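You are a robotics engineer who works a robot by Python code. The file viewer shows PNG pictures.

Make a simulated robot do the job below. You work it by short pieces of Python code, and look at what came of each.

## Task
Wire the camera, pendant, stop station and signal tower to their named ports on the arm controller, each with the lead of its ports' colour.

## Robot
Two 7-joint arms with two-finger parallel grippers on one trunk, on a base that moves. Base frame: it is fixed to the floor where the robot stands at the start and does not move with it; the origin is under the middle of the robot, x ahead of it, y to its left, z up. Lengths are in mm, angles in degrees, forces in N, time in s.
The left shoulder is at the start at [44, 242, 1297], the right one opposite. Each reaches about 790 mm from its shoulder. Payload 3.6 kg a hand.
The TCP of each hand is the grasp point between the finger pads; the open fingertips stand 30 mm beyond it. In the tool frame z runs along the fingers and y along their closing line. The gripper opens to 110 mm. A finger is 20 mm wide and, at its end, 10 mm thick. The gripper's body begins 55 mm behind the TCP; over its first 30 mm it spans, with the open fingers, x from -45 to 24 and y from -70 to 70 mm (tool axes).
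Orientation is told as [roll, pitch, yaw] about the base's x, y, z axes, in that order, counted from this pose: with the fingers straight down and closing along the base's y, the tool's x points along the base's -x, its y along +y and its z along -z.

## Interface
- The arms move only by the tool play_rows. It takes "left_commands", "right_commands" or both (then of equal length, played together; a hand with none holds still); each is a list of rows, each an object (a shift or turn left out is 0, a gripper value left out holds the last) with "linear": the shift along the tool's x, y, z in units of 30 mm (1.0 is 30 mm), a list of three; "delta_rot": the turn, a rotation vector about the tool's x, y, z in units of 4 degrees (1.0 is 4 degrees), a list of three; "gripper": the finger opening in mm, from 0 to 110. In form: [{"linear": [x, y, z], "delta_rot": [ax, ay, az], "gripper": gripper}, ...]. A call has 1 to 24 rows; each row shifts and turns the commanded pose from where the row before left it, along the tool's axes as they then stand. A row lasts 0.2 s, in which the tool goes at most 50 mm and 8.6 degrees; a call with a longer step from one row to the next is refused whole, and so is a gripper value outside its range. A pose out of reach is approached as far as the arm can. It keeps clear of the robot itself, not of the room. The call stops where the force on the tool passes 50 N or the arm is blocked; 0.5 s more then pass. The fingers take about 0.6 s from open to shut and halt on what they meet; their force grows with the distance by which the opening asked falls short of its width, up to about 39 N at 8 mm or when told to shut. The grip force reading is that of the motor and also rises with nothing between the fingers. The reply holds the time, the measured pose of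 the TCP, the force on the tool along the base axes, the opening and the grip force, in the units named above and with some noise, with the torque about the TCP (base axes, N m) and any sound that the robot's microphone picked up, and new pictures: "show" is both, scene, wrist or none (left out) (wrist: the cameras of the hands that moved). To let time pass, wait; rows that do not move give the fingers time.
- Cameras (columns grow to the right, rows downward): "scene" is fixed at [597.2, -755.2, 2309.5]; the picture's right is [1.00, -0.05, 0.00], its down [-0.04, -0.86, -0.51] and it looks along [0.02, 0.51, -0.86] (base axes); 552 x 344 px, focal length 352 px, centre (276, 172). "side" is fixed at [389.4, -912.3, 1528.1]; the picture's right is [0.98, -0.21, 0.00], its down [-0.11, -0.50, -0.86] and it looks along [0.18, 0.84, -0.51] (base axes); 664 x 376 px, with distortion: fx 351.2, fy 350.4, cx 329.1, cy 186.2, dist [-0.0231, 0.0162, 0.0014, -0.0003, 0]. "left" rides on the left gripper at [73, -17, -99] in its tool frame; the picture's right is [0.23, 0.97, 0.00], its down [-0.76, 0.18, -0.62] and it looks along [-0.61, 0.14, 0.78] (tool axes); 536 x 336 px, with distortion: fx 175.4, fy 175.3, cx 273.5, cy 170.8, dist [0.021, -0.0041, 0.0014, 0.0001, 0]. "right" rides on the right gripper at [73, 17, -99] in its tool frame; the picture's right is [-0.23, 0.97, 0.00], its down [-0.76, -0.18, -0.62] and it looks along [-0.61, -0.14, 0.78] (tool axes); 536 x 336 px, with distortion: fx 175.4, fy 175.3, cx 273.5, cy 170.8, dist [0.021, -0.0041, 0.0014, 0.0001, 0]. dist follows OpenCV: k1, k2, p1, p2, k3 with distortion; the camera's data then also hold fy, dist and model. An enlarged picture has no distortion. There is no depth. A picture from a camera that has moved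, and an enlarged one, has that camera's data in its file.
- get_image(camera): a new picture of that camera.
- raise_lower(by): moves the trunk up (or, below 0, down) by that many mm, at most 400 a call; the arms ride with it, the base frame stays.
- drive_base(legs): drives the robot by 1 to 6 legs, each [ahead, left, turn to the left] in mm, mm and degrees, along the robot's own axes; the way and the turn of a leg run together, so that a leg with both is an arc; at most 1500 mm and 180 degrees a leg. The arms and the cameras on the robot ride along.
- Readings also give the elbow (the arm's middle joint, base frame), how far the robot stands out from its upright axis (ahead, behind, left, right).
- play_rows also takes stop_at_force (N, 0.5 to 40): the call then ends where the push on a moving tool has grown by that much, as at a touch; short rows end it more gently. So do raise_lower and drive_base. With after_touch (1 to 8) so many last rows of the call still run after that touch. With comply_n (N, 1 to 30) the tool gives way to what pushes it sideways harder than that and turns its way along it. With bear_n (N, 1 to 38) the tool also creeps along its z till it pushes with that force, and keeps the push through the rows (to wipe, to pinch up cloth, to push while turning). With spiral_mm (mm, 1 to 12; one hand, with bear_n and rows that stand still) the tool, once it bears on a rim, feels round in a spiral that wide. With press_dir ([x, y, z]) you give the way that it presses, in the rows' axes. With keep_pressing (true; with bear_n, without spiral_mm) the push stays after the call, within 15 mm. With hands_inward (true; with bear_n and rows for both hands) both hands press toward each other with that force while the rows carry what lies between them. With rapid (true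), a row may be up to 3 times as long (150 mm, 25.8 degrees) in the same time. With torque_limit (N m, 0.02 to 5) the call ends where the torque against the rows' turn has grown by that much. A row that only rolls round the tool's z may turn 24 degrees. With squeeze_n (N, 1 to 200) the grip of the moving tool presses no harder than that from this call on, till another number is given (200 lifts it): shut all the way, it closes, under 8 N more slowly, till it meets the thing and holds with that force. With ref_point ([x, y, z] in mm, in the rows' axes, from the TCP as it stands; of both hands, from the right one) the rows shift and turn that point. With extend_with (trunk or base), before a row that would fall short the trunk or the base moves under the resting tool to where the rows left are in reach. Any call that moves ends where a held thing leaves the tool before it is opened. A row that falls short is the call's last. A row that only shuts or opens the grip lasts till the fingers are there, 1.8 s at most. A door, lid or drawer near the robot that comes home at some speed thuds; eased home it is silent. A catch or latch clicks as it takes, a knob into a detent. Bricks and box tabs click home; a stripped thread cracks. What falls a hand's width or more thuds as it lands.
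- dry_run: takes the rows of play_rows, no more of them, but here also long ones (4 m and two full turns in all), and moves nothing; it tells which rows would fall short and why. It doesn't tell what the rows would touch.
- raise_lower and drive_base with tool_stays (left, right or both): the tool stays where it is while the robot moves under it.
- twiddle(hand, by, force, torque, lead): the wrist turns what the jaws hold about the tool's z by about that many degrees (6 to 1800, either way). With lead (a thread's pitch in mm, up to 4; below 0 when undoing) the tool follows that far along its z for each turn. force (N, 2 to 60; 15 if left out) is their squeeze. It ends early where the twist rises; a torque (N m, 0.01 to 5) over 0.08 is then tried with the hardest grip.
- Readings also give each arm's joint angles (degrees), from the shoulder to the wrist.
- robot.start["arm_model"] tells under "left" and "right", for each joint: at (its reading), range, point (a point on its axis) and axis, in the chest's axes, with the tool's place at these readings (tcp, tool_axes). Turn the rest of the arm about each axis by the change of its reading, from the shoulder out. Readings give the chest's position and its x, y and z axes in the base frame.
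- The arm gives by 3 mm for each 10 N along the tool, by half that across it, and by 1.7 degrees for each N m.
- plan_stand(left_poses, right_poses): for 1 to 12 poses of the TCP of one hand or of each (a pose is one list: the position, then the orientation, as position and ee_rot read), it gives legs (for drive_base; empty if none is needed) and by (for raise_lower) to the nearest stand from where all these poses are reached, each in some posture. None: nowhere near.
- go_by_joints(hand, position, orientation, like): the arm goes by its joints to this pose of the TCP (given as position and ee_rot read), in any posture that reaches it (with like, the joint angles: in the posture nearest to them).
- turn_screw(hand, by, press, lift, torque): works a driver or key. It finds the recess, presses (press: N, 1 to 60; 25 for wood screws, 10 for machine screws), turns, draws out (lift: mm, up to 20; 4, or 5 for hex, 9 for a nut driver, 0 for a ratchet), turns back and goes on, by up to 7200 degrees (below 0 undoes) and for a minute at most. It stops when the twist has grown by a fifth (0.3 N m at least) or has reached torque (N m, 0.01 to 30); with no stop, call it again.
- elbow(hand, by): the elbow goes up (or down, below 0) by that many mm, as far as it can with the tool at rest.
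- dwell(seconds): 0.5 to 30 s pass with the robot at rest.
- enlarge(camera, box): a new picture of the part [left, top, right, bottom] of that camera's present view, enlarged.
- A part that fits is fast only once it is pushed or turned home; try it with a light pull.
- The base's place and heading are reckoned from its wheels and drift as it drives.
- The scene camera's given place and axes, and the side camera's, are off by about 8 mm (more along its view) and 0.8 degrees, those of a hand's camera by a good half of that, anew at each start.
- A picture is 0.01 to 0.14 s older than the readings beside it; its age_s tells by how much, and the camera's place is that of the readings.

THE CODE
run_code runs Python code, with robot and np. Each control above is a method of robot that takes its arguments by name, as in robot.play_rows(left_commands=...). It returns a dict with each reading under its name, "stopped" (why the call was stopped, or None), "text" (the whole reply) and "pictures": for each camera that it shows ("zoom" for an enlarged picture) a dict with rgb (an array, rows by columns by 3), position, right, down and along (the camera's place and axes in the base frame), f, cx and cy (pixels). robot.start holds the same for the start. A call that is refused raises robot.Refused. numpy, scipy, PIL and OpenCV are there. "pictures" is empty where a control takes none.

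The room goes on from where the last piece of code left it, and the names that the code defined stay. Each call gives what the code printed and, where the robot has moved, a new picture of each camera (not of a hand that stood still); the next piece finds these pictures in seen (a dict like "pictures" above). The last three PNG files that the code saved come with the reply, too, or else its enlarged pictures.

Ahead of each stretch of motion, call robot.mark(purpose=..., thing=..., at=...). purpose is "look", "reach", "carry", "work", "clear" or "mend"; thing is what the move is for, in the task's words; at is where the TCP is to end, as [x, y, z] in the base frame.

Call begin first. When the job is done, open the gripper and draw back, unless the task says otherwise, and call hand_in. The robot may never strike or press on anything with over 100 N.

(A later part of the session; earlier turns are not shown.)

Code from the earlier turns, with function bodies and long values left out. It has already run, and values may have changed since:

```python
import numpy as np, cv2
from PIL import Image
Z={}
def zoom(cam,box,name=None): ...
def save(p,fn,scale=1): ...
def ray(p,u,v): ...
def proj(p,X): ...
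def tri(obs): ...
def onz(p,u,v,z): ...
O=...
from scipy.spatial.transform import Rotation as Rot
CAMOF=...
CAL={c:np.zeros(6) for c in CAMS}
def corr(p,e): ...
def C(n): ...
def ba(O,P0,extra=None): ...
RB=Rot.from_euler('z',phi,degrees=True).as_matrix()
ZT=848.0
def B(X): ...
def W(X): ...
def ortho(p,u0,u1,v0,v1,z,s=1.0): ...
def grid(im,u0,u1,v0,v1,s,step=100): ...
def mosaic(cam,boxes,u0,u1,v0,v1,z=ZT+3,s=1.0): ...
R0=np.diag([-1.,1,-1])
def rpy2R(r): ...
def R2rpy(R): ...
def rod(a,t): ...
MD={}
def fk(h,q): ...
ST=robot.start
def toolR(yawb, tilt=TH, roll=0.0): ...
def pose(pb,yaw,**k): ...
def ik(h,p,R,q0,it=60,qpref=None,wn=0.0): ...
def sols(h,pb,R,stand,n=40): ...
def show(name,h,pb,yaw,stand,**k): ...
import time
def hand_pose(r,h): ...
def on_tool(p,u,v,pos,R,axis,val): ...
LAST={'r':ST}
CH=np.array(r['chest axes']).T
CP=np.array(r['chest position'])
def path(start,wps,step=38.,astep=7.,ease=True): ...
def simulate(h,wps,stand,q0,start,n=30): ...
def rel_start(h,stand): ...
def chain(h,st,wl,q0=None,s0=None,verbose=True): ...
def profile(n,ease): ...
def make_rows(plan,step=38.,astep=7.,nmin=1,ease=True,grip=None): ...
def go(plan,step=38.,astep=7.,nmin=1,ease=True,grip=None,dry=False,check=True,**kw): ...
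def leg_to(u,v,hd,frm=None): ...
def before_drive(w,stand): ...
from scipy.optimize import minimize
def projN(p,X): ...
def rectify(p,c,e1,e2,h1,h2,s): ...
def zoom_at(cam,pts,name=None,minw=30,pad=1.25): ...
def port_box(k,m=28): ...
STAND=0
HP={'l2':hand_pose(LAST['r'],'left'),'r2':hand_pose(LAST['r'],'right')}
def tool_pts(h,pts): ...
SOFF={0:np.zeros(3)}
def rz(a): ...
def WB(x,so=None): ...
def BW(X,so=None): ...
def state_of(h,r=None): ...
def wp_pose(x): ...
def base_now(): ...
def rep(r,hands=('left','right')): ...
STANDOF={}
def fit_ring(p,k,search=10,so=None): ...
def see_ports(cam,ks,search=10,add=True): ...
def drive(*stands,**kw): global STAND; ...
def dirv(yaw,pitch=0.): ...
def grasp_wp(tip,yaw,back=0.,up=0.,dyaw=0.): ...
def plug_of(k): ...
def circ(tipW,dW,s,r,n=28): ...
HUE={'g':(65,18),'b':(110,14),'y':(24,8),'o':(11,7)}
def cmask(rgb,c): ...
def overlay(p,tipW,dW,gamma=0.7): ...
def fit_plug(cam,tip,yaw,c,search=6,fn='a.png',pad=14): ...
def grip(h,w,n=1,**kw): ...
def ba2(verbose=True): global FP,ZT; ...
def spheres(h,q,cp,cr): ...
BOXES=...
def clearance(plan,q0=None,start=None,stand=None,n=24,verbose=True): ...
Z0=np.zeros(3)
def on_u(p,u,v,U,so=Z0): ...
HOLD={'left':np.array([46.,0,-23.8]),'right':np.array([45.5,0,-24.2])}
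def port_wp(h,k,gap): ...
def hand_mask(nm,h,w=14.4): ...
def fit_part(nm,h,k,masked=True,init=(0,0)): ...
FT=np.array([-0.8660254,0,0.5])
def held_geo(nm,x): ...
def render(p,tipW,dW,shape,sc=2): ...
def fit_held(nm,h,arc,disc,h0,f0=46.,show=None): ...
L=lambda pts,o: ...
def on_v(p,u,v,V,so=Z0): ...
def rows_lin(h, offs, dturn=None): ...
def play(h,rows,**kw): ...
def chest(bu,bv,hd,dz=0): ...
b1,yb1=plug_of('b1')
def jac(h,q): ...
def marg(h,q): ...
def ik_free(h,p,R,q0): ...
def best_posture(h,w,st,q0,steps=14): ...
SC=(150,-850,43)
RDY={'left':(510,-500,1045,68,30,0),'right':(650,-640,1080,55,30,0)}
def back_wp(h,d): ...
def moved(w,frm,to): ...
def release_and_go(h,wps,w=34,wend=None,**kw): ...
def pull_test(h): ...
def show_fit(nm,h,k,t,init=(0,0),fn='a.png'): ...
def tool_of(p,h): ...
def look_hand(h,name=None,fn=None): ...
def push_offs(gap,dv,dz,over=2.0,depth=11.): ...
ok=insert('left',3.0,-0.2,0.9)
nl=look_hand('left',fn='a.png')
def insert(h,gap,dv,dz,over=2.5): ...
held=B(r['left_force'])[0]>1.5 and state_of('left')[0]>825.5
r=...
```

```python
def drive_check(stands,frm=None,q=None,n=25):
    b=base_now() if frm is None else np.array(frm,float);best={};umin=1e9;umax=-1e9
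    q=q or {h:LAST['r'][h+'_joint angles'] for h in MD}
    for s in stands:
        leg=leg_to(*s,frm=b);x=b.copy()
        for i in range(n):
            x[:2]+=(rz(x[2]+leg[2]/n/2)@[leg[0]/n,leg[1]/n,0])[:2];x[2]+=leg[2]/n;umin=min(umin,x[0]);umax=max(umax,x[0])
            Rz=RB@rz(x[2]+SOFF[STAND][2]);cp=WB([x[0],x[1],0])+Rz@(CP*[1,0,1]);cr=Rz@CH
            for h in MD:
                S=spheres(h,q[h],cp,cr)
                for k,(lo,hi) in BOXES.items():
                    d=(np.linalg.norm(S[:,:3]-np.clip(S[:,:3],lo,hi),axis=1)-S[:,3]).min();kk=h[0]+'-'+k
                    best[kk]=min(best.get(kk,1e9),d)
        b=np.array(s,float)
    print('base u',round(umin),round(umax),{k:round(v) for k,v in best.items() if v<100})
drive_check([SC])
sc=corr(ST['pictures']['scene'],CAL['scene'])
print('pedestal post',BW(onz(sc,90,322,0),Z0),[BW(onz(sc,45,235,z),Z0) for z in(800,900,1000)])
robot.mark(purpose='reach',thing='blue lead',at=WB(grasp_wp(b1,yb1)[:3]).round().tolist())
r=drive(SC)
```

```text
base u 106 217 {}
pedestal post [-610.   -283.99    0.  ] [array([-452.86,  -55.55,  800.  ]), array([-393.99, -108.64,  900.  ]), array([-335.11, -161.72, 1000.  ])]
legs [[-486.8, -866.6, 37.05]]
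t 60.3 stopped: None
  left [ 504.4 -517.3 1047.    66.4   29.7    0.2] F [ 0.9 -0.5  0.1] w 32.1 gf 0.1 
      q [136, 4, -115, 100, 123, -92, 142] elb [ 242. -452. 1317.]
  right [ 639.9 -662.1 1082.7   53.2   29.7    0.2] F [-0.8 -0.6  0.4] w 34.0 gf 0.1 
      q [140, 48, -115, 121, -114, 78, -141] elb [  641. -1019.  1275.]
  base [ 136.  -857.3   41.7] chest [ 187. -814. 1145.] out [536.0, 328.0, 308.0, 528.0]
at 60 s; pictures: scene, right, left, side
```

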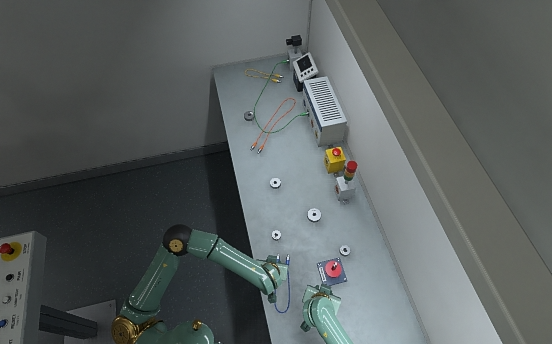

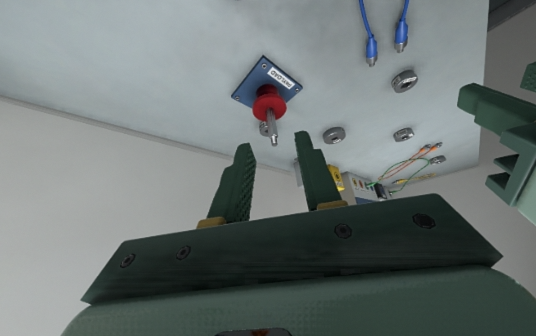

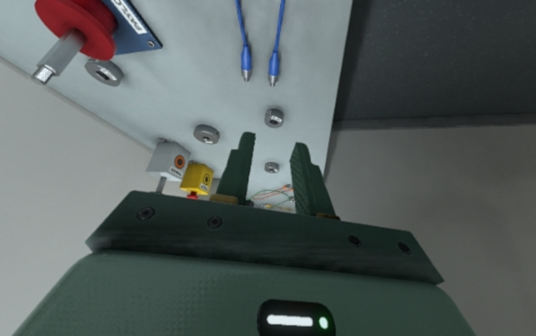

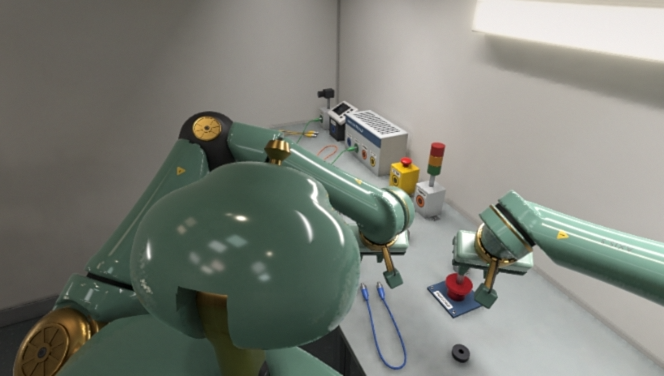

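```python
HUE['b']=(110,12)
def cmask(rgb,c):
    hsv=cv2.cvtColor(cv2.GaussianBlur(rgb.astype(np.uint8),(0,0),0.8),cv2.COLOR_RGB2HSV).astype(float)
    return (np.abs(hsv[...,0]-HUE[c][0])<HUE[c][1]+4)*np.clip((hsv[...,1]-45)/50,0,1).astype(np.float32)*(hsv[...,2]>35)
LASTPIC={}
def fit_plug(cam,tip,yaw,c,search=6,fn='a.png',pad=14,dyaws=(0,)):
    tip=np.array(tip,float);tip[2]=ZT+8.2;d=dirv(yaw);n=dirv(yaw+90);so=None if cam in('left','right') else np.zeros(3)
    nm='%s_plug_%d'%(cam,len(Z));zoom_at(cam,[WB(tip-a*d+b*n,so) for a in(-pad,55+pad) for b in(-pad-8,pad+8)],nm,pad=1.05);STANDOF[nm]=STAND
    p=C(nm);M=cv2.resize(cmask(p['rgb'],c).astype(np.float32),None,fx=2,fy=2);sh=p['rgb'].shape
    def geo(x):
        dd=dirv(yaw+x[2]);t=tip-33*d+x[0]*d+x[1]*n+33*dd;return t,WB(t,so),WB(t+dd,so)-WB(t,so)
    def cost(x):
        _,tW,dW=geo(x);lab=render(p,tW,dW,sh);b=lab==3;m=(lab==2)|(lab==1)
        return -((2*M[b]-1).sum()-1.0*M[m].sum())/1e4
    g=np.arange(-search,search+.1,2.0 if search<12 else 3.0);x0=min(((a,b,y) for a in g for b in g for y in dyaws),key=cost)
    for _ in range(2): x0=minimize(cost,x0,method='Nelder-Mead',options=dict(xatol=0.03,fatol=1e-4,initial_simplex=np.array(x0)+np.array([[0,0,0],[1.5,0,0],[0,1.5,0],[0,0,4]]))).x
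    t,tW,dW=geo(x0);b=render(p,tW,dW,sh)==3
    print(cam,'plug tip',t,'yaw %.1f'%(yaw+x0[2]),'shift',x0,'cover %.2f'%M[b].mean())
    LASTPIC[cam]=nm
    if fn: save(overlay(p,tW,dW),fn)
    return t,yaw+x0[2]
b1,yb1=plug_of('b1');b2,yb2=plug_of('b2');print(b1,yb1,b2,yb2)
f1=fit_plug('left',b1,yb1,'b',search=18,pad=28,fn='a.png');f2=fit_plug('left',b2,yb2,'b',search=18,pad=28,fn=None)
f3=fit_plug('right',b1,yb1,'b',search=18,pad=28,fn=None);f4=fit_plug('right',b2,yb2,'b',search=18,pad=28,fn='b.png')
```

```text
[ 540.66 -412.52  858.21] 74.9367042291372 [ 580.81 -426.75  858.28] 71.90172140645372
left plug tip [ 546.93 -425.02  857.88] yaw 73.5 shift [-10.42  -8.46  -1.45] cover 1.00
left plug tip [ 586.36 -439.23  857.88] yaw 71.1 shift [-10.13  -8.67  -0.84] cover 1.00
right plug tip [ 547.55 -427.38  857.88] yaw 74.0 shift [-12.55  -9.96  -0.96] cover 0.99
right plug tip [ 587.64 -441.55  857.88] yaw 70.4 shift [-11.94 -10.25  -1.47] cover 0.99
at 60 s; pictures: a.png, b.png
```

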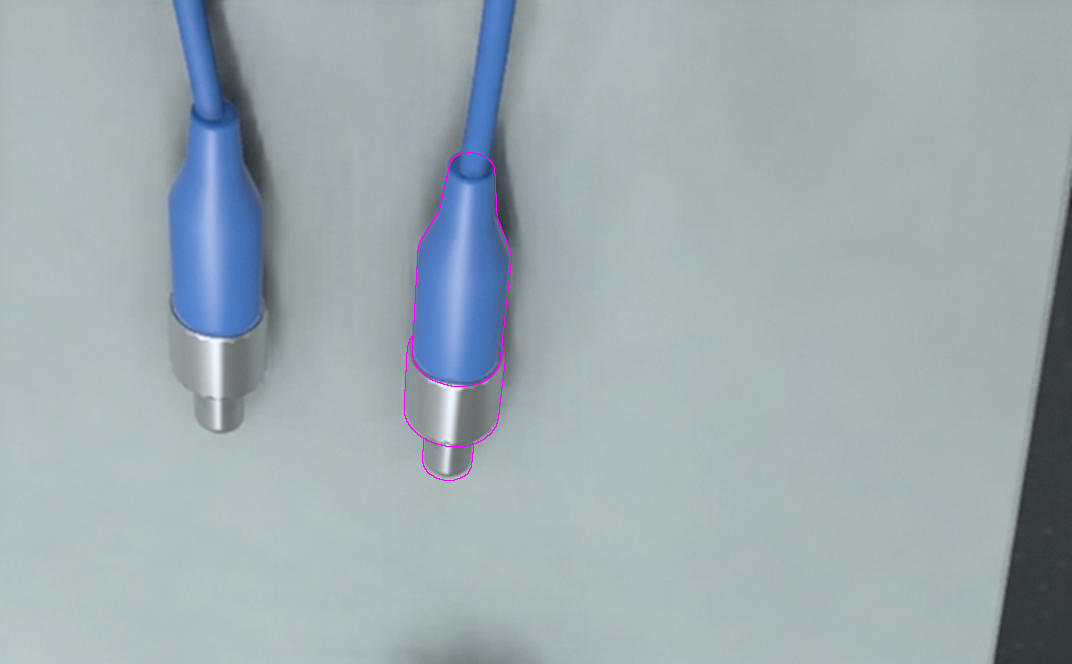

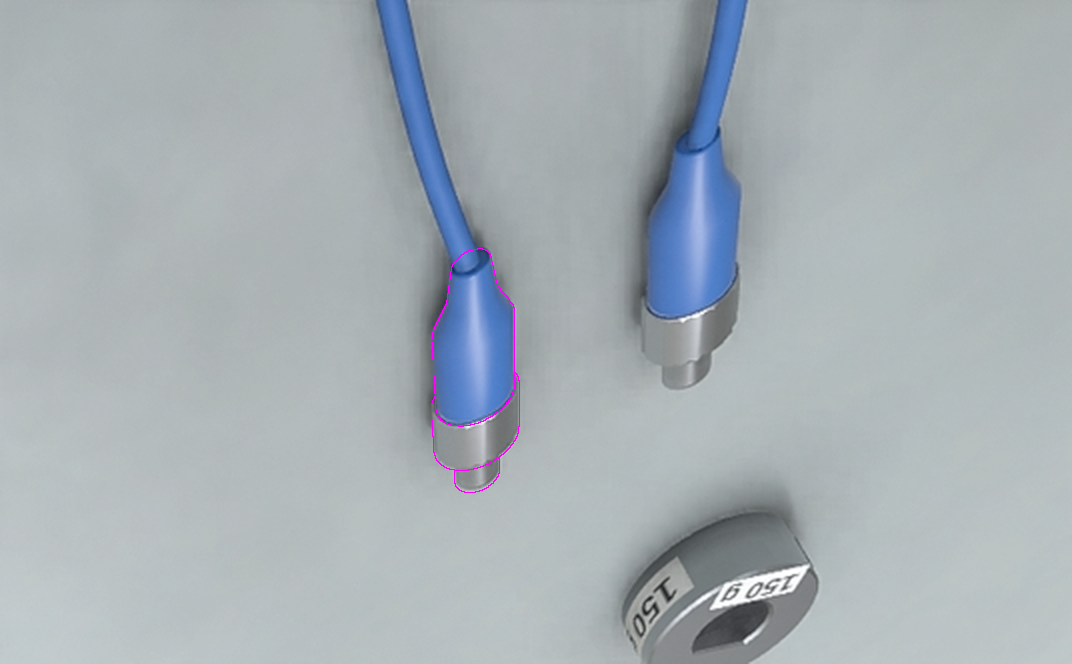

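```python
names=[n for n in Z if '_plug_' in n][-4:]
for nm,k,(t,y) in zip(names,['b1','b2','b1','b2'],[f1,f2,f3,f4]):
    for suf,X in(('tip',t),('end',t-55*dirv(y))):
        uv=projN(C(nm),WB(X))*2;O[k+suf].append((nm,uv[0],uv[1]))
SOFF[STAND]=SOFF[STAND]+[6.3,-13.5,0]
v=see_ports('left',['dO','dY'],search=12);save(v,'b.png')
ba2(verbose=False)
b1,yb1=fit_plug('left',*plug_of('b1'),'b',fn=None)
HG=32.4
q=clearance({'left':[grasp_wp(b1,yb1,back=40)]})
r=go({'left':[grasp_wp(b1,yb1,back=40)]},step=30,grip={'left':32})
b1,yb1=fit_plug('left',b1,yb1,'b')
def pic_state(nm):
    pos,R=tool_of(Z[nm],CAMOF[nm]);a=Rot.from_matrix(RB.T@R@R0.T).as_euler('ZXY',degrees=True)
    return np.array(list(BW(pos))+[a[0]-SOFF[STAND][2],-a[2],a[1]])
print(pic_state(LASTPIC['left'])-state_of('left'))
```

```text
left dO seen minus map [ 0.   -3.96  0.52] radii [4.75, 5.75, 10.75, 17.75, 20.75]
left dY seen minus map [-0.   -6.79  1.26] radii [4.5, 5.75, 10.5, 17.5, 20.5]
rms 0.38 table 849.6 +- 0.4 port z 900.0 fp [ 0.81  9.68 29.14]
stand 2 [ 14.53 -20.23  -0.85] +- [2.14 1.58 0.17]
outliers []
left plug tip [ 540.79 -412.65  857.83] yaw 74.4 shift [ 0.25  0.34 -0.13] cover 1.00
ok True margin {'left': 21} {'arms': (62, 0.58)} {'left': [120, -2, -125, 90, 108, -84, 149]}
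rows 5
t 62.4 stopped: None
  left [ 523.1 -476.2  918.4   74.4   29.8    0.3] F [ 0.5 -0.   0.5] w 32.1 gf 0.0 
      q [121, -3, -125, 90, 109, -84, 148] elb [ 285. -443. 1232.]
  base [ 134.8 -849.3   42.3] chest [ 186. -805. 1145.] out [573.0, 328.0, 304.0, 528.0]
left plug tip [ 540.59 -413.07  857.83] yaw 73.8 shift [-0.46  0.42 -0.59] cover 1.00
[ 0.3   0.67 -1.53 -0.01 -0.09  0.01]
at 62 s; pictures: scene, left, side, b.png, a.png
```

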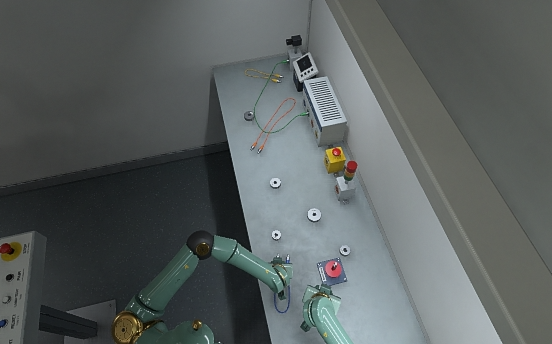

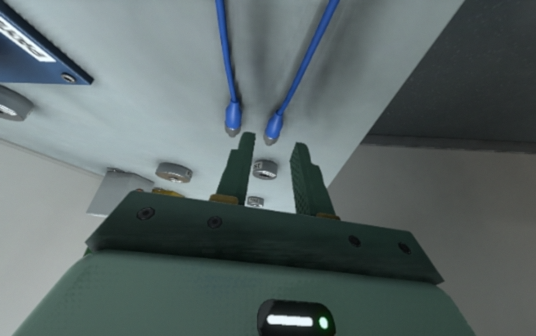

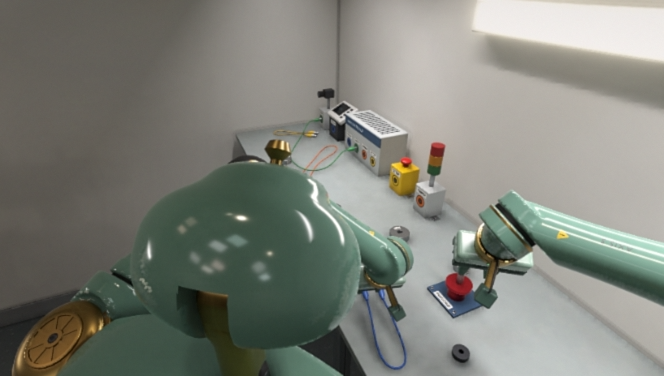

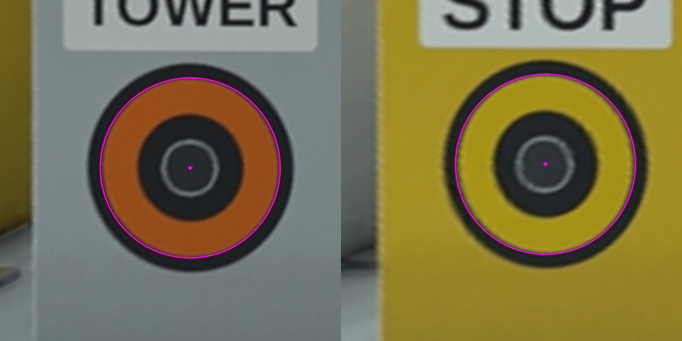

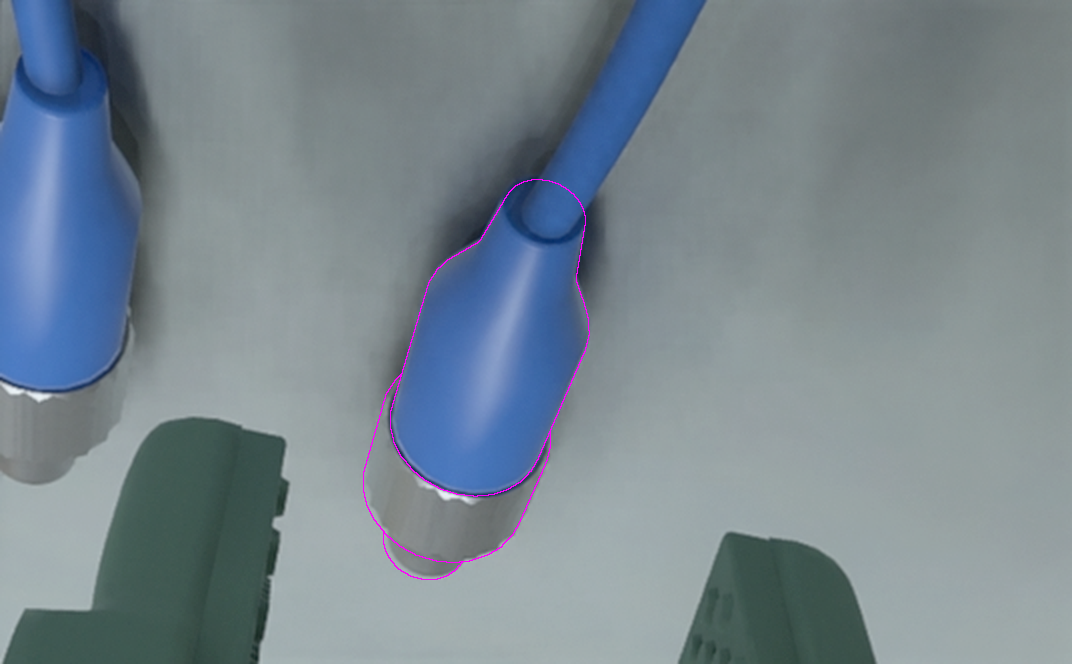

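```python
def sync(h):
    p=robot.get_image(camera=h)['pictures'][h];pos,R=tool_of(p,h)
    r=dict(LAST['r']);r[h+'_position']=pos.tolist();r[h+'_ee_rot']=R2rpy(R).tolist();LAST['r']=r;return state_of(h)
def grasp(h,tip,yaw,dyaw=0.):
    sync(h);w=grasp_wp(tip,yaw,dyaw=dyaw);rows,n=make_rows({h:[w]},step=16,nmin=5)
    r=robot.play_rows(**rows);rep(r,[h]);s=sync(h);print('off aim',s-np.array(w))
    if r['stopped'] or np.linalg.norm(r[h+'_force'])>6: print('CONTACT');return None
    r=grip(h,0);s=sync(h);t=np.array(tip)-s[:3];HOLD[h]=np.array([t@dirv(s[3]),0,t[2]]);print('expected hold',HOLD[h]);return r
r=grasp('left',b1,74.2)
nl=look_hand('left',fn='a.png')
```

```text
t 63.8 stopped: None
  left [ 528.7 -459.1  881.4   74.    30.1   -0.1] F [-0.3 -0.  -0.2] w 32.1 gf 0.0 
      q [116, -2, -127, 86, 103, -81, 147] elb [ 286. -435. 1203.]
  base [ 134.8 -849.3   42.3] chest [ 186. -805. 1145.] out [589.0, 328.0, 305.0, 528.0]
off aim [ 1.39 -0.83 -0.51 -0.25  0.15 -0.09]
t 64.3 stopped: None
  left [ 529.2 -458.6  881.7   74.    30.1   -0.1] F [ 0.5 -0.4 -0.3] w 14.3 gf 38.6 
      q [116, -2, -127, 86, 103, -81, 147] elb [ 286. -435. 1203.]
  base [ 134.8 -849.3   42.3] chest [ 186. -805. 1145.] out [585.0, 328.0, 305.0, 528.0]
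expected hold [ 45.51   0.   -23.59]
at 64 s; pictures: scene, left, side, a.png
```

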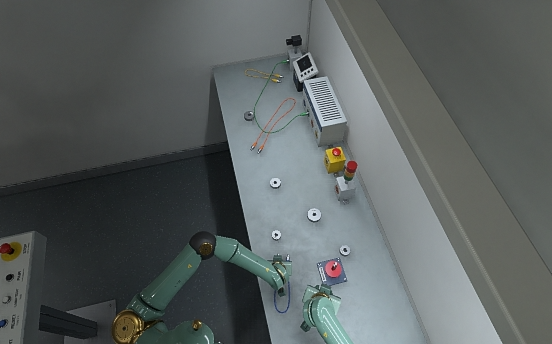

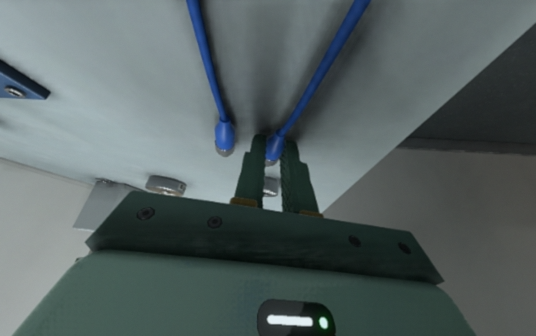

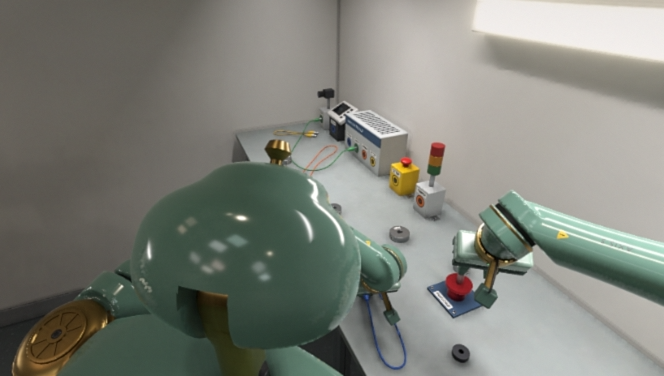

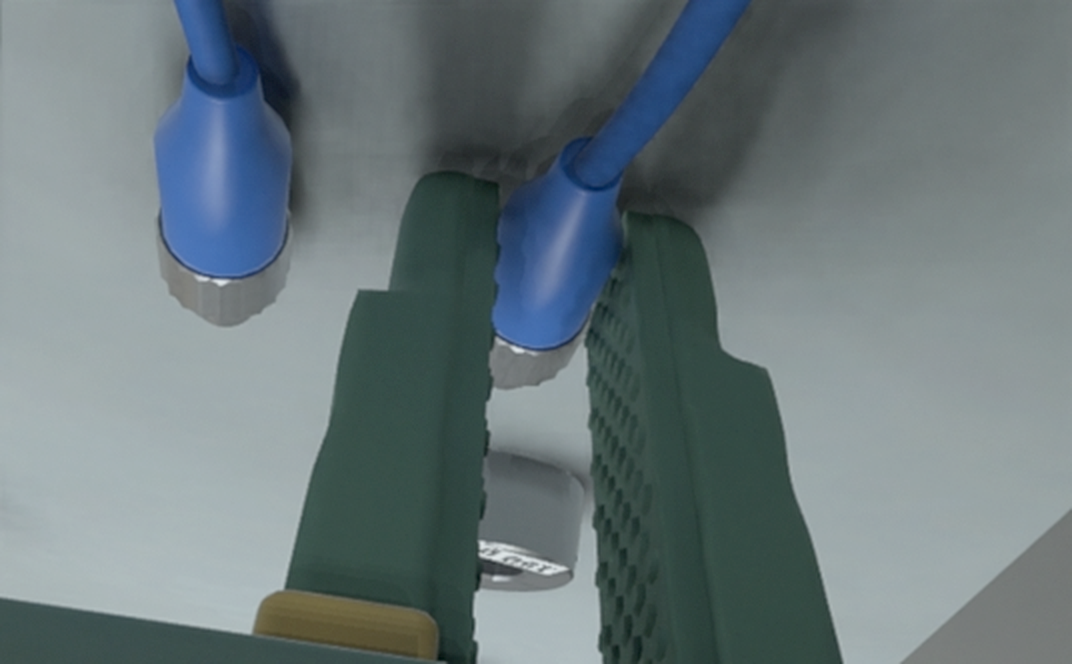

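```python
b2,yb2=plug_of('b2')
plan={'left':[(527,-445,915,73,30,0),(470,-310,955,58,30,0)],'right':[(635,-610,1050,58,30,0),(600,-545,985,68,30,0),grasp_wp(b2,yb2,back=50)]}
q=clearance(plan);q=clearance({'right':[grasp_wp(b2,yb2)]},q0=q)
robot.mark(purpose='reach',thing='blue lead, second plug',at=WB(grasp_wp(b2,yb2)[:3]).round().tolist())
r=go(plan,step=26,grip={'right':38})
b2,yb2=fit_plug('right',b2,yb2,'b',search=14,pad=26,dyaws=(-15,0,15))
```

```text
ok True margin {'left': 20, 'right': 23} {'arms': (50, 0.38), 'l-bench': (61, 0.0), 'r-payload': (65, 0.38)} {'left': [122, 28, -123, 97, 94, -73, 111], 'right': [113, 20, -115, 102, -127, 59, -132]}
ok True margin {'right': 31} {'arms': (90, 0.38), 'r-bench': (61, 1.0)} {'right': [107, 16, -116, 93, -128, 55, -133]}
rows 11
t 67.0 stopped: None
  left [ 469.  -312.1  954.    58.5   30.2    0. ] F [ 0.2 -0.5  0.1] w 14.3 gf 38.8 
      q [122, 28, -123, 97, 94, -74, 112] elb [ 154. -339. 1229.]
  right [ 560.  -495.6  924.9   71.1   29.9   -0.1] F [ 1.  -0.1  0.8] w 38.3 gf 0.0 
      q [113, 20, -114, 102, -127, 60, -132] elb [ 638. -834. 1193.]
  base [ 134.8 -849.3   42.3] chest [ 185. -807. 1145.] out [637.0, 328.0, 443.0, 389.0]
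right plug tip [ 613.46 -448.    857.83] yaw 9.3 shift [  7.79  -8.3  -62.17] cover 0.99
at 67 s; pictures: scene, right, left, side, a.png
```

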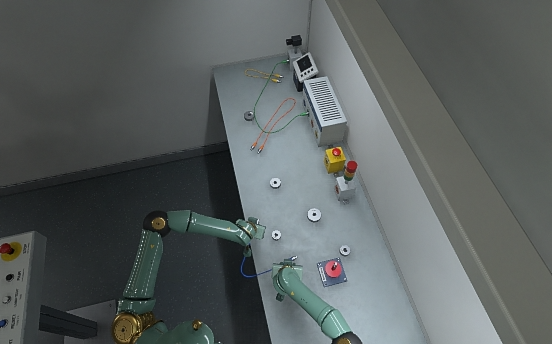

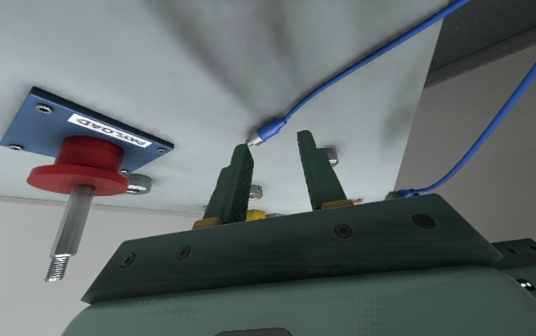

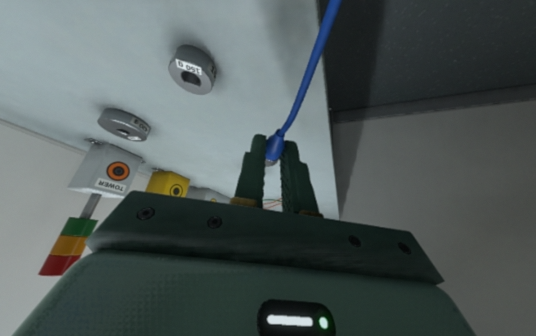

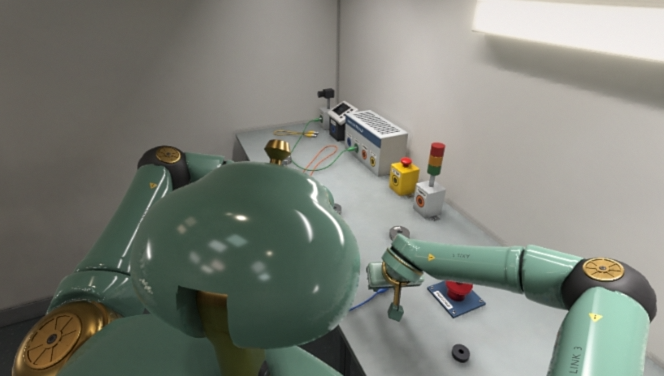

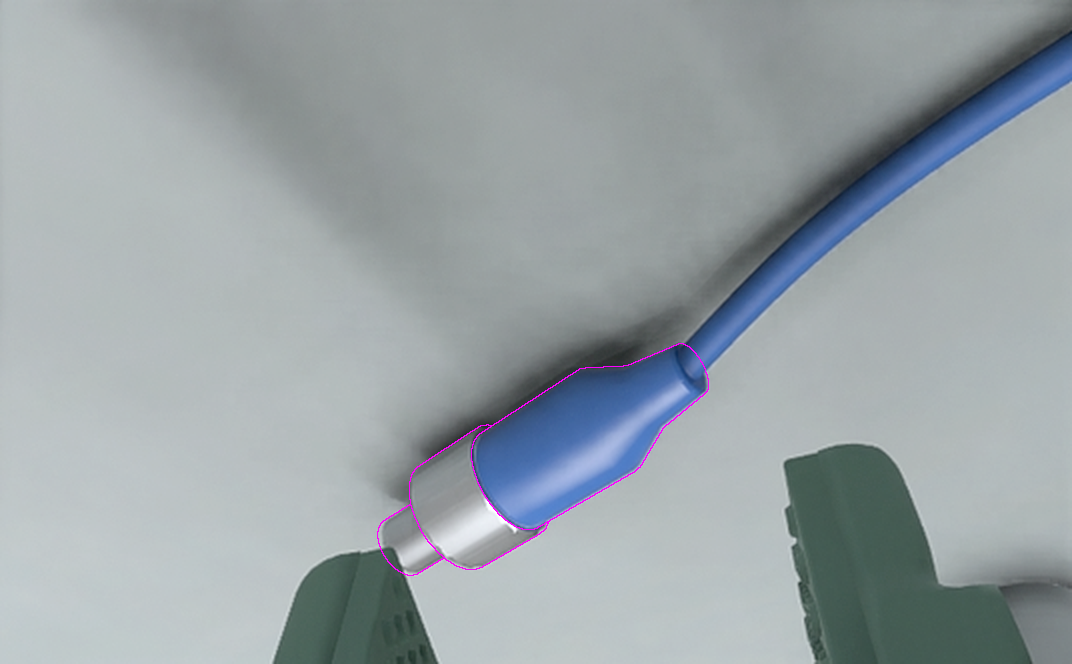

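```python
q=clearance({'right':[grasp_wp(b2,yb2,back=35),grasp_wp(b2,yb2)]})
for w in [(490,-290,955,40,30,0),(485,-280,955,35,30,0),(500,-270,960,30,30,0)]:
    print(w);q=clearance({'left':[w],'right':[grasp_wp(b2,yb2,back=35)]});q=clearance({'right':[grasp_wp(b2,yb2)]},q0=q)
p=zoom('scene',[215,205,325,310]);save(p,'a.png',2)
```

```text
ok True margin {'right': 18} {'arms': (3, 0.92), 'r-bench': (61, 1.0)} {'right': [106, -5, -117, 70, -132, 91, -93]}
(490, -290, 955, 40, 30, 0)
ok True margin {'left': 24, 'right': 18} {'arms': (40, 1.0)} {'left': [117, 32, -118, 91, 93, -64, 81], 'right': [110, -5, -116, 75, -130, 94, -93]}
ok True margin {'right': 18} {'arms': (40, 0.0), 'r-bench': (61, 1.0)} {'right': [106, -5, -117, 70, -132, 91, -93]}
(485, -280, 955, 35, 30, 0)
ok True margin {'left': 24, 'right': 18} {'arms': (58, 1.0)} {'left': [116, 35, -117, 90, 94, -62, 72], 'right': [110, -5, -116, 75, -130, 94, -93]}
ok True margin {'right': 18} {'arms': (58, 0.0), 'r-bench': (61, 1.0)} {'right': [106, -5, -117, 70, -132, 91, -93]}
(500, -270, 960, 30, 30, 0)
ok True margin {'left': 24, 'right': 18} {'arms': (72, 1.0)} {'left': [114, 34, -114, 85, 98, -60, 61], 'right': [110, -5, -116, 75, -130, 94, -93]}
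ok True margin {'right': 18} {'arms': (72, 0.0), 'r-bench': (61, 1.0)} {'right': [106, -5, -117, 70, -132, 91, -93]}
at 67 s; pictures: a.png
```

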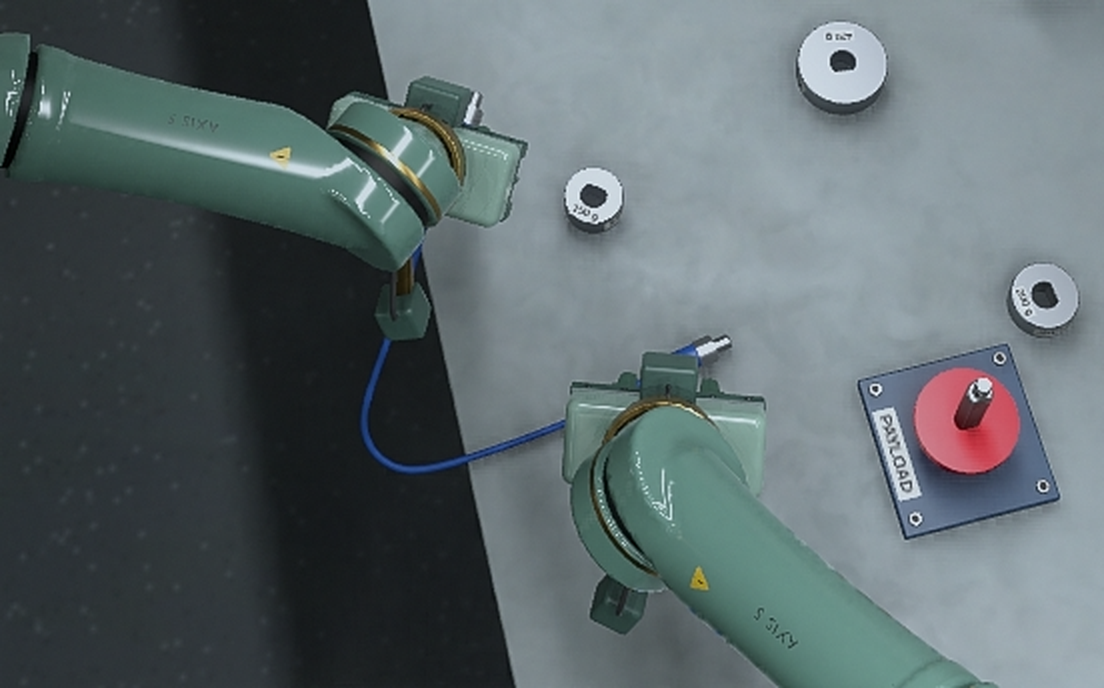

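```python
r=go({'left':[(485,-283,955,36,30,0)],'right':[grasp_wp(b2,yb2,back=35,dyaw=-3)]},step=26)
b2,yb2=fit_plug('right',b2,yb2,'b',search=10,pad=20,dyaws=(-15,0,15))
```

```text
rows 11
t 69.5 stopped: None
  left [ 484.9 -281.5  957.1   35.6   29.9   -0.5] F [-0.4 -0.   0.1] w 14.3 gf 39.3 
      q [116, 35, -116, 91, 94, -62, 74] elb [ 129. -321. 1201.]
  right [ 549.7 -454.6  912.6    6.9   29.8    0.2] F [0.6 0.6 0. ] w 38.3 gf 0.0 
      q [110, -7, -116, 73, -129, 95, -91] elb [ 546. -723. 1179.]
  base [ 134.8 -849.3   42.3] chest [ 185. -807. 1145.] out [667.0, 328.0, 475.0, 302.0]
right plug tip [ 612.47 -450.35  857.83] yaw -3.6 shift [ -0.53   5.19 -12.85] cover 0.99
at 69 s; pictures: scene, right, left, side, a.png
```

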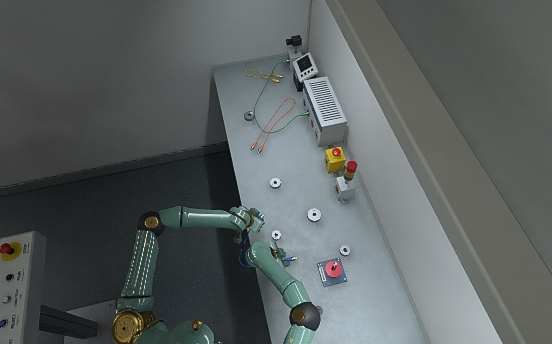

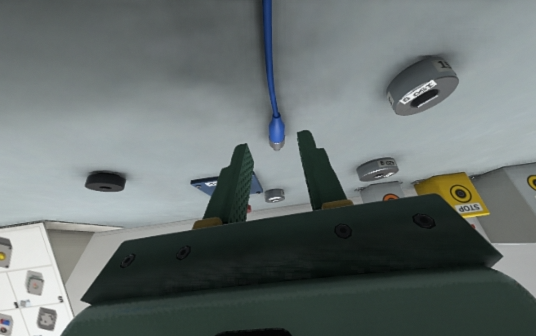

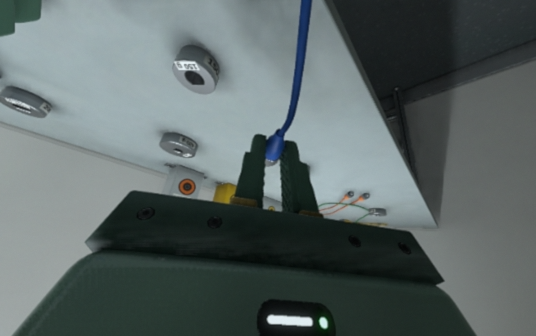

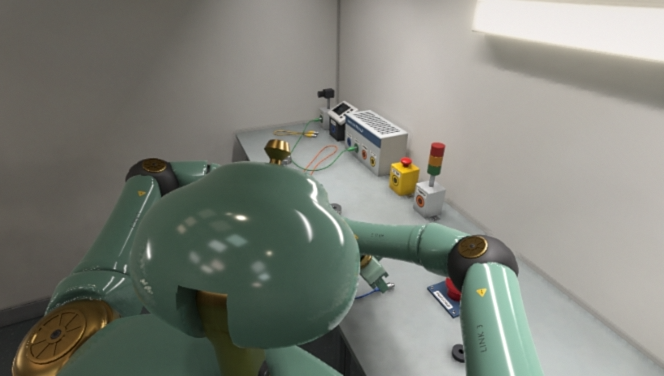

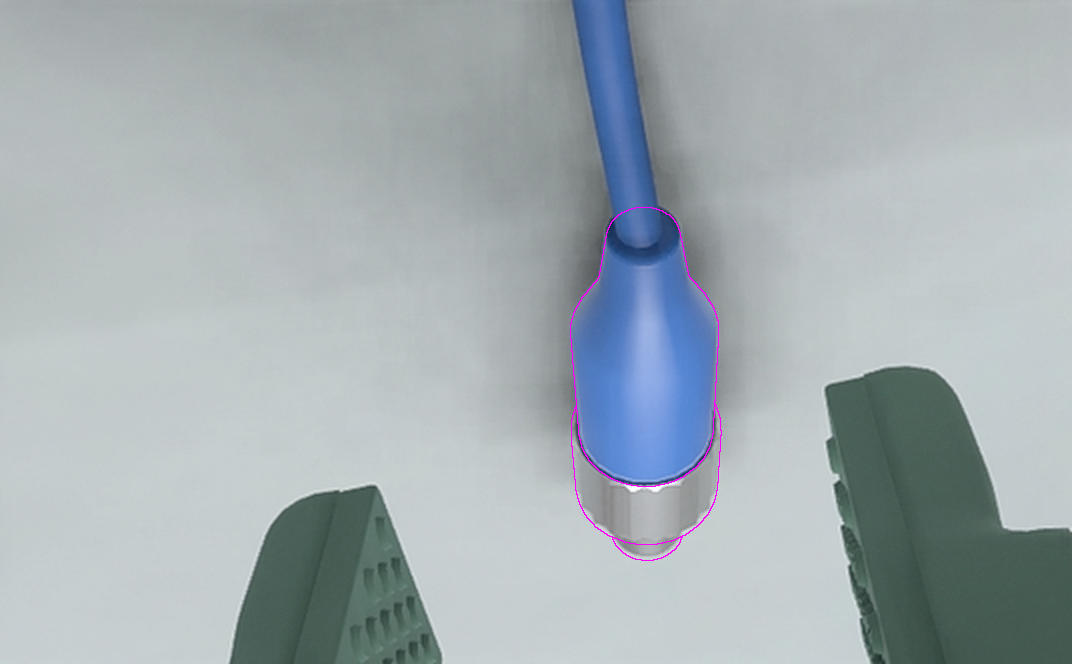

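```python
q=clearance({'right':[grasp_wp(b2,yb2,dyaw=1.5)]})
d=go({'right':[grasp_wp(b2,yb2,dyaw=1.5)]},dry=True)
S={h:spheres(h,q[h],np.array(LAST['r']['chest position']),np.array(LAST['r']['chest axes']).T) for h in MD}
D=(np.linalg.norm(S['left'][:,None,:3]-S['right'][None,:,:3],axis=-1)-S['left'][:,None,3]-S['right'][None,:,3]).min()
if D>20:
    HG=32.7
    r=grasp('right',b2,yb2,dyaw=1.5)
    nr=look_hand('right',fn='a.png')
```

```text
ok True margin {'right': 12} {'arms': (34, 1.0), 'r-bench': (61, 1.0)} {'right': [105, -11, -118, 60, -128, 96, -91]}
rows 2 dry: every row is in reach
t 70.7 stopped: None
  right [ 567.1 -448.1  885.    -1.9   30.     0.1] F [-0.4 -0.1 -0.8] w 38.3 gf 0.1 
      q [106, -10, -118, 61, -128, 96, -90] elb [ 530. -710. 1152.]
  base [ 134.8 -849.3   42.3] chest [ 185. -807. 1145.] out [666.0, 328.0, 475.0, 304.0]
off aim [ 1.09 -1.    1.2  -0.02  0.04  0.04]
t 71.3 stopped: None
  right [ 568.1 -449.6  884.    -2.5   30.     0. ] F [-0.4 -0.   1.6] w 14.4 gf 38.8 
      q [106, -10, -118, 61, -128, 96, -90] elb [ 532. -712. 1152.]
  base [ 134.8 -849.3   42.3] chest [ 185. -807. 1145.] out [666.0, 328.0, 475.0, 304.0]
expected hold [ 45.84   0.   -26.81]
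at 71 s; pictures: scene, right, side, a.png
```

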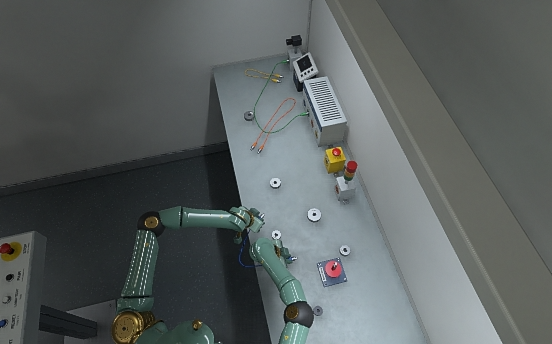

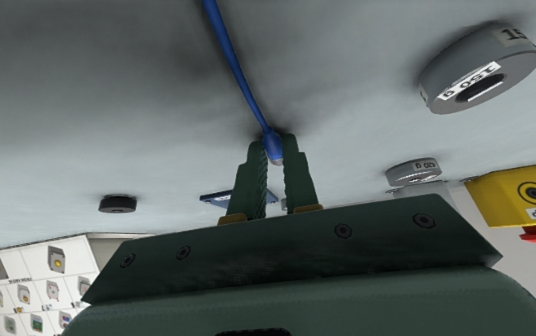

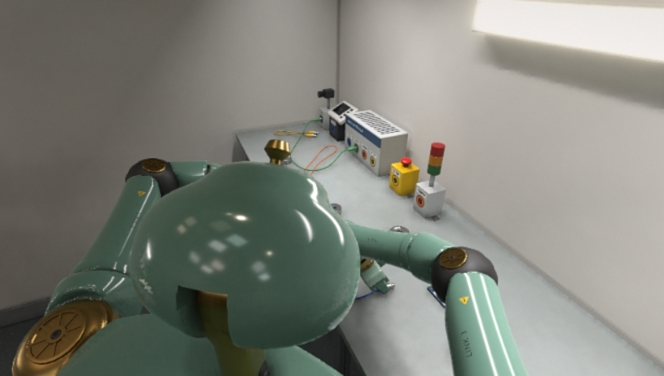

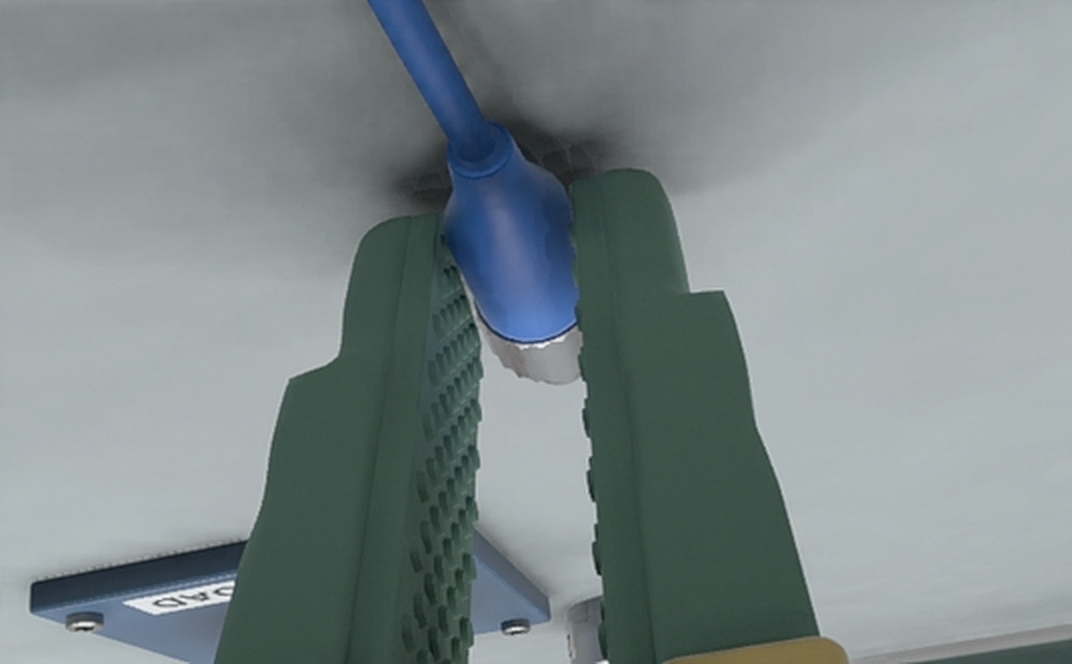

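```python
def family(h,w,st,q0,steps=30,ds=8):
    Rz=RB@rz(st[2]+SOFF[STAND][2]);cp=WB([st[0],st[1],0])+Rz@(CP*[1,0,1]+[0,0,st[3] if len(st)>3 else 0]);cr=Rz@CH
    pw,Rw=wp_pose(w);p=cr.T@(pw-cp);R=cr.T@Rw;q,ok=ik_free(h,p,R,q0);out=[]
    if not ok: return out
    for sg in(1,-1):
        qq=q.copy();prev=None
        for i in range(steps):
            m=marg(h,qq).min()
            if m>0:
                S=spheres(h,qq,cp,cr);out.append((m,755-(S[:,1]+S[:,3]).max(),(S[:-3,2]-S[:-3,3]).min()-850,qq.copy(),S[5,:3]))
            n=np.linalg.svd(jac(h,qq))[2][-1];n=n*sg*np.sign(n[2]) if prev is None else n*np.sign(n@prev);prev=n
            qq,ok=ik_free(h,p,R,qq+ds*n)
            if not ok or np.sign(qq[5])!=np.sign(q0[5]) or marg(h,qq).min()<-25: break
    return out
def score(o): return min(o[0]*2.5,o[1],o[2])
Y1=plug_of('y1');Y2=plug_of('y2');print(Y1,Y2)
qL=[110,30,-110,85,100,-60,50];qR=[110,-5,-118,70,-125,85,-100]
res=[];t=time.time()
for hd in(12,20,28,36):
    for v in(230,270,310,350):
        st=(228,v,hd);row=[]
        for h,w,q0 in(('right',grasp_wp(*Y2),qR),('left',grasp_wp(*Y1),qL),('left',port_wp('left','dB',-11),qL)):
            f=family(h,w,st,q0);up=[o for o in f if o[4][2]>1090];dn=[o for o in f if o[4][2]<=1090]
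            row.append([round(max([score(o) for o in g],default=-99)) for g in(up,dn)])
        print(st,row)
print(time.time()-t)
```

```text
(array([821.5 , 570.41, 858.11]), -31.73404794604495) (array([797.11, 535.88, 858.1 ]), -36.9332924112471)
(228, 230, 12) [[-99, -99], [-6, 38], [53, 76]]
(228, 270, 12) [[-99, -99], [-27, 21], [41, 70]]
(228, 310, 12) [[-99, -99], [-44, 13], [37, 61]]
(228, 350, 12) [[-99, -99], [-64, 8], [32, 57]]
(228, 230, 20) [[-99, -99], [13, 54], [67, 82]]
(228, 270, 20) [[-99, -99], [0, 39], [59, 67]]
(228, 310, 20) [[-99, -99], [-18, 26], [51, 54]]
(228, 350, 20) [[26, -99], [-32, 18], [41, 41]]
(228, 230, 28) [[-99, -99], [31, 62], [60, 59]]
(228, 270, 28) [[3, -99], [16, 57], [49, 49]]
(228, 310, 28) [[37, -99], [6, 43], [37, 37]]
(228, 350, 28) [[58, -99], [-4, 36], [23, 23]]
(228, 230, 36) [[14, -99], [59, 60], [16, 13]]
(228, 270, 36) [[50, -99], [34, 46], [6, 3]]
(228, 310, 36) [[62, -99], [17, 33], [-99, -99]]
(228, 350, 36) [[62, -99], [4, 22], [-99, -99]]
2.5858817100524902
at 71 s; pictures: none, as the robot has not moved
```

```python
SD=(205,200,18)
CAR={'left':(720,470,1100,0,30,0),'right':(705,270,1100,0,30,0)}
bn=base_now()
planC={'left':[moved(CAR['left'],SD,bn)],'right':[(565,-460,935,2,30,0),moved(CAR['right'],SD,bn)]};print(planC)
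q=clearance(planC);drive_check([SD],q=q)
HOLD['right']=np.array([45.8,0,-25.5])
q=clearance({'left':[(765,492,965,0,30,0),port_wp('left','dB',12)],'right':[(760,312,965,0,30,0),port_wp('right','cB',12)]},q0=q,stand=SD)
q=clearance({'left':[port_wp('left','dB',-11)],'right':[port_wp('right','cB',-11)]},q0=q,stand=SD)
go(planC,dry=True)
```

```text
{'left': [(np.float64(493.0572126844077), np.float64(-391.34971696728337), 1100, np.float64(24.297221406503887), 30, 0)], 'right': [(565, -460, 935, 2, 30, 0), (np.float64(561.6798960149544), np.float64(-579.8064157936067), 1100, np.float64(24.297221406503887), 30, 0)]}
ok True margin {'left': 31, 'right': 13} {'arms': (35, 0.08), 'r-bench': (64, 0.0)} {'left': [133, 30, -109, 100, 114, -75, 73], 'right': [137, 22, -107, 110, -119, 100, -108]}
base u 109 205 {'l-wall': 38}
ok True margin {'left': 34, 'right': 31} {'arms': (61, 1.0), 'l-wall': (31, 0.29), 'l-pend': (32, 1.0), 'r-ctl': (32, 1.0)} {'left': [107, 20, -112, 75, 95, -57, 60], 'right': [111, 12, -116, 84, -131, 81, -106]}
ok True margin {'left': 35, 'right': 31} {'arms': (61, 0.0), 'l-pend': (9, 1.0), 'r-ctl': (9, 1.0)} {'left': [105, 16, -110, 66, 98, -58, 54], 'right': [110, 11, -116, 78, -130, 79, -110]}
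rows 8 dry: every row is in reach
at 71 s; pictures: scene, side
```

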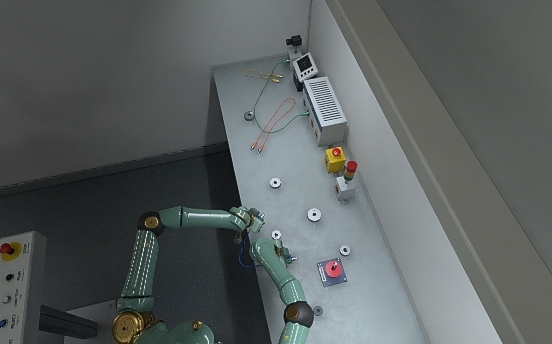

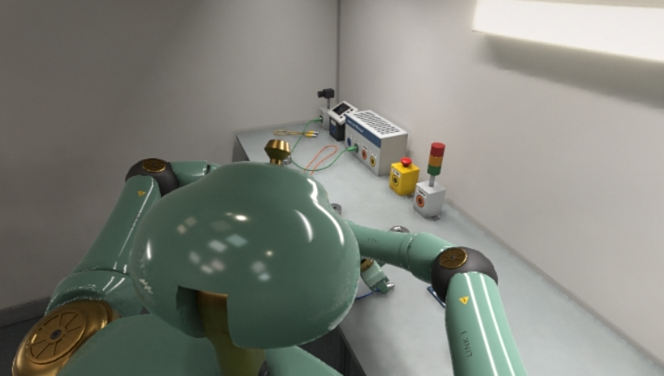

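```python
SD=(205,182,18)
CAR={'left':(725,435,1100,0,30,0),'right':(705,235,1100,0,30,0)}
planC={'left':[(488,-295,985,34,30,0),moved(CAR['left'],SD,bn)],'right':[(565,-462,935,2,30,0),moved(CAR['right'],SD,bn)]}
q=clearance(planC);drive_check([SD],q=q)
robot.mark(purpose='carry',thing='blue lead to the pendant and the PENDANT port',at=WB([812,497,924]).round().tolist())
r=go(planC,step=30)
if r and not r['stopped']:
    drive_check([SD]);r=drive(SD)
```

```text
ok True margin {'left': 31, 'right': 13} {'arms': (36, 0.0), 'r-bench': (64, 0.0)} {'left': [132, 28, -109, 99, 114, -75, 75], 'right': [138, 25, -108, 113, -120, 100, -108]}
base u 109 205 {'l-wall': 68}
rows 11
t 74.0 stopped: None
  left [ 503.8 -406.2 1097.9   24.4   30.1    0.3] F [-0.4 -0.5 -0.2] w 14.3 gf 39.5 
      q [134, 27, -110, 99, 114, -75, 75] elb [ 143. -359. 1289.]
  right [ 569.7 -597.  1099.2   24.6   30.2    0.3] F [ 0.2  1.  -0.6] w 14.4 gf 38.9 
      q [139, 25, -108, 114, -119, 99, -108] elb [ 613. -889. 1311.]
  base [ 134.8 -849.3   42.3] chest [ 186. -806. 1142.] out [601.0, 328.0, 430.0, 416.0]
base u 109 205 {'l-wall': 70}
legs [[583.1, 863.0, -24.3]]
t 82.5 stopped: None
  left [ 720.   441.5 1098.1    0.8   30.     0.5] F [ 0.4  0.4 -0.5] w 14.3 gf 39.4 
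      q [134, 27, -110, 99, 114, -75, 75] elb [ 409.  628. 1289.]
  right [ 702.2  240.5 1099.3    0.9   30.1    0.3] F [ 0.3 -0.7  0.1] w 14.4 gf 39.0 
      q [139, 25, -108, 114, -119, 99, -108] elb [ 621.  -49. 1313.]
  base [205.5 182.8  18.6] chest [ 267.  203. 1142.] out [601.0, 311.0, 429.0, 416.0]
at 83 s; pictures: scene, right, left, side
```

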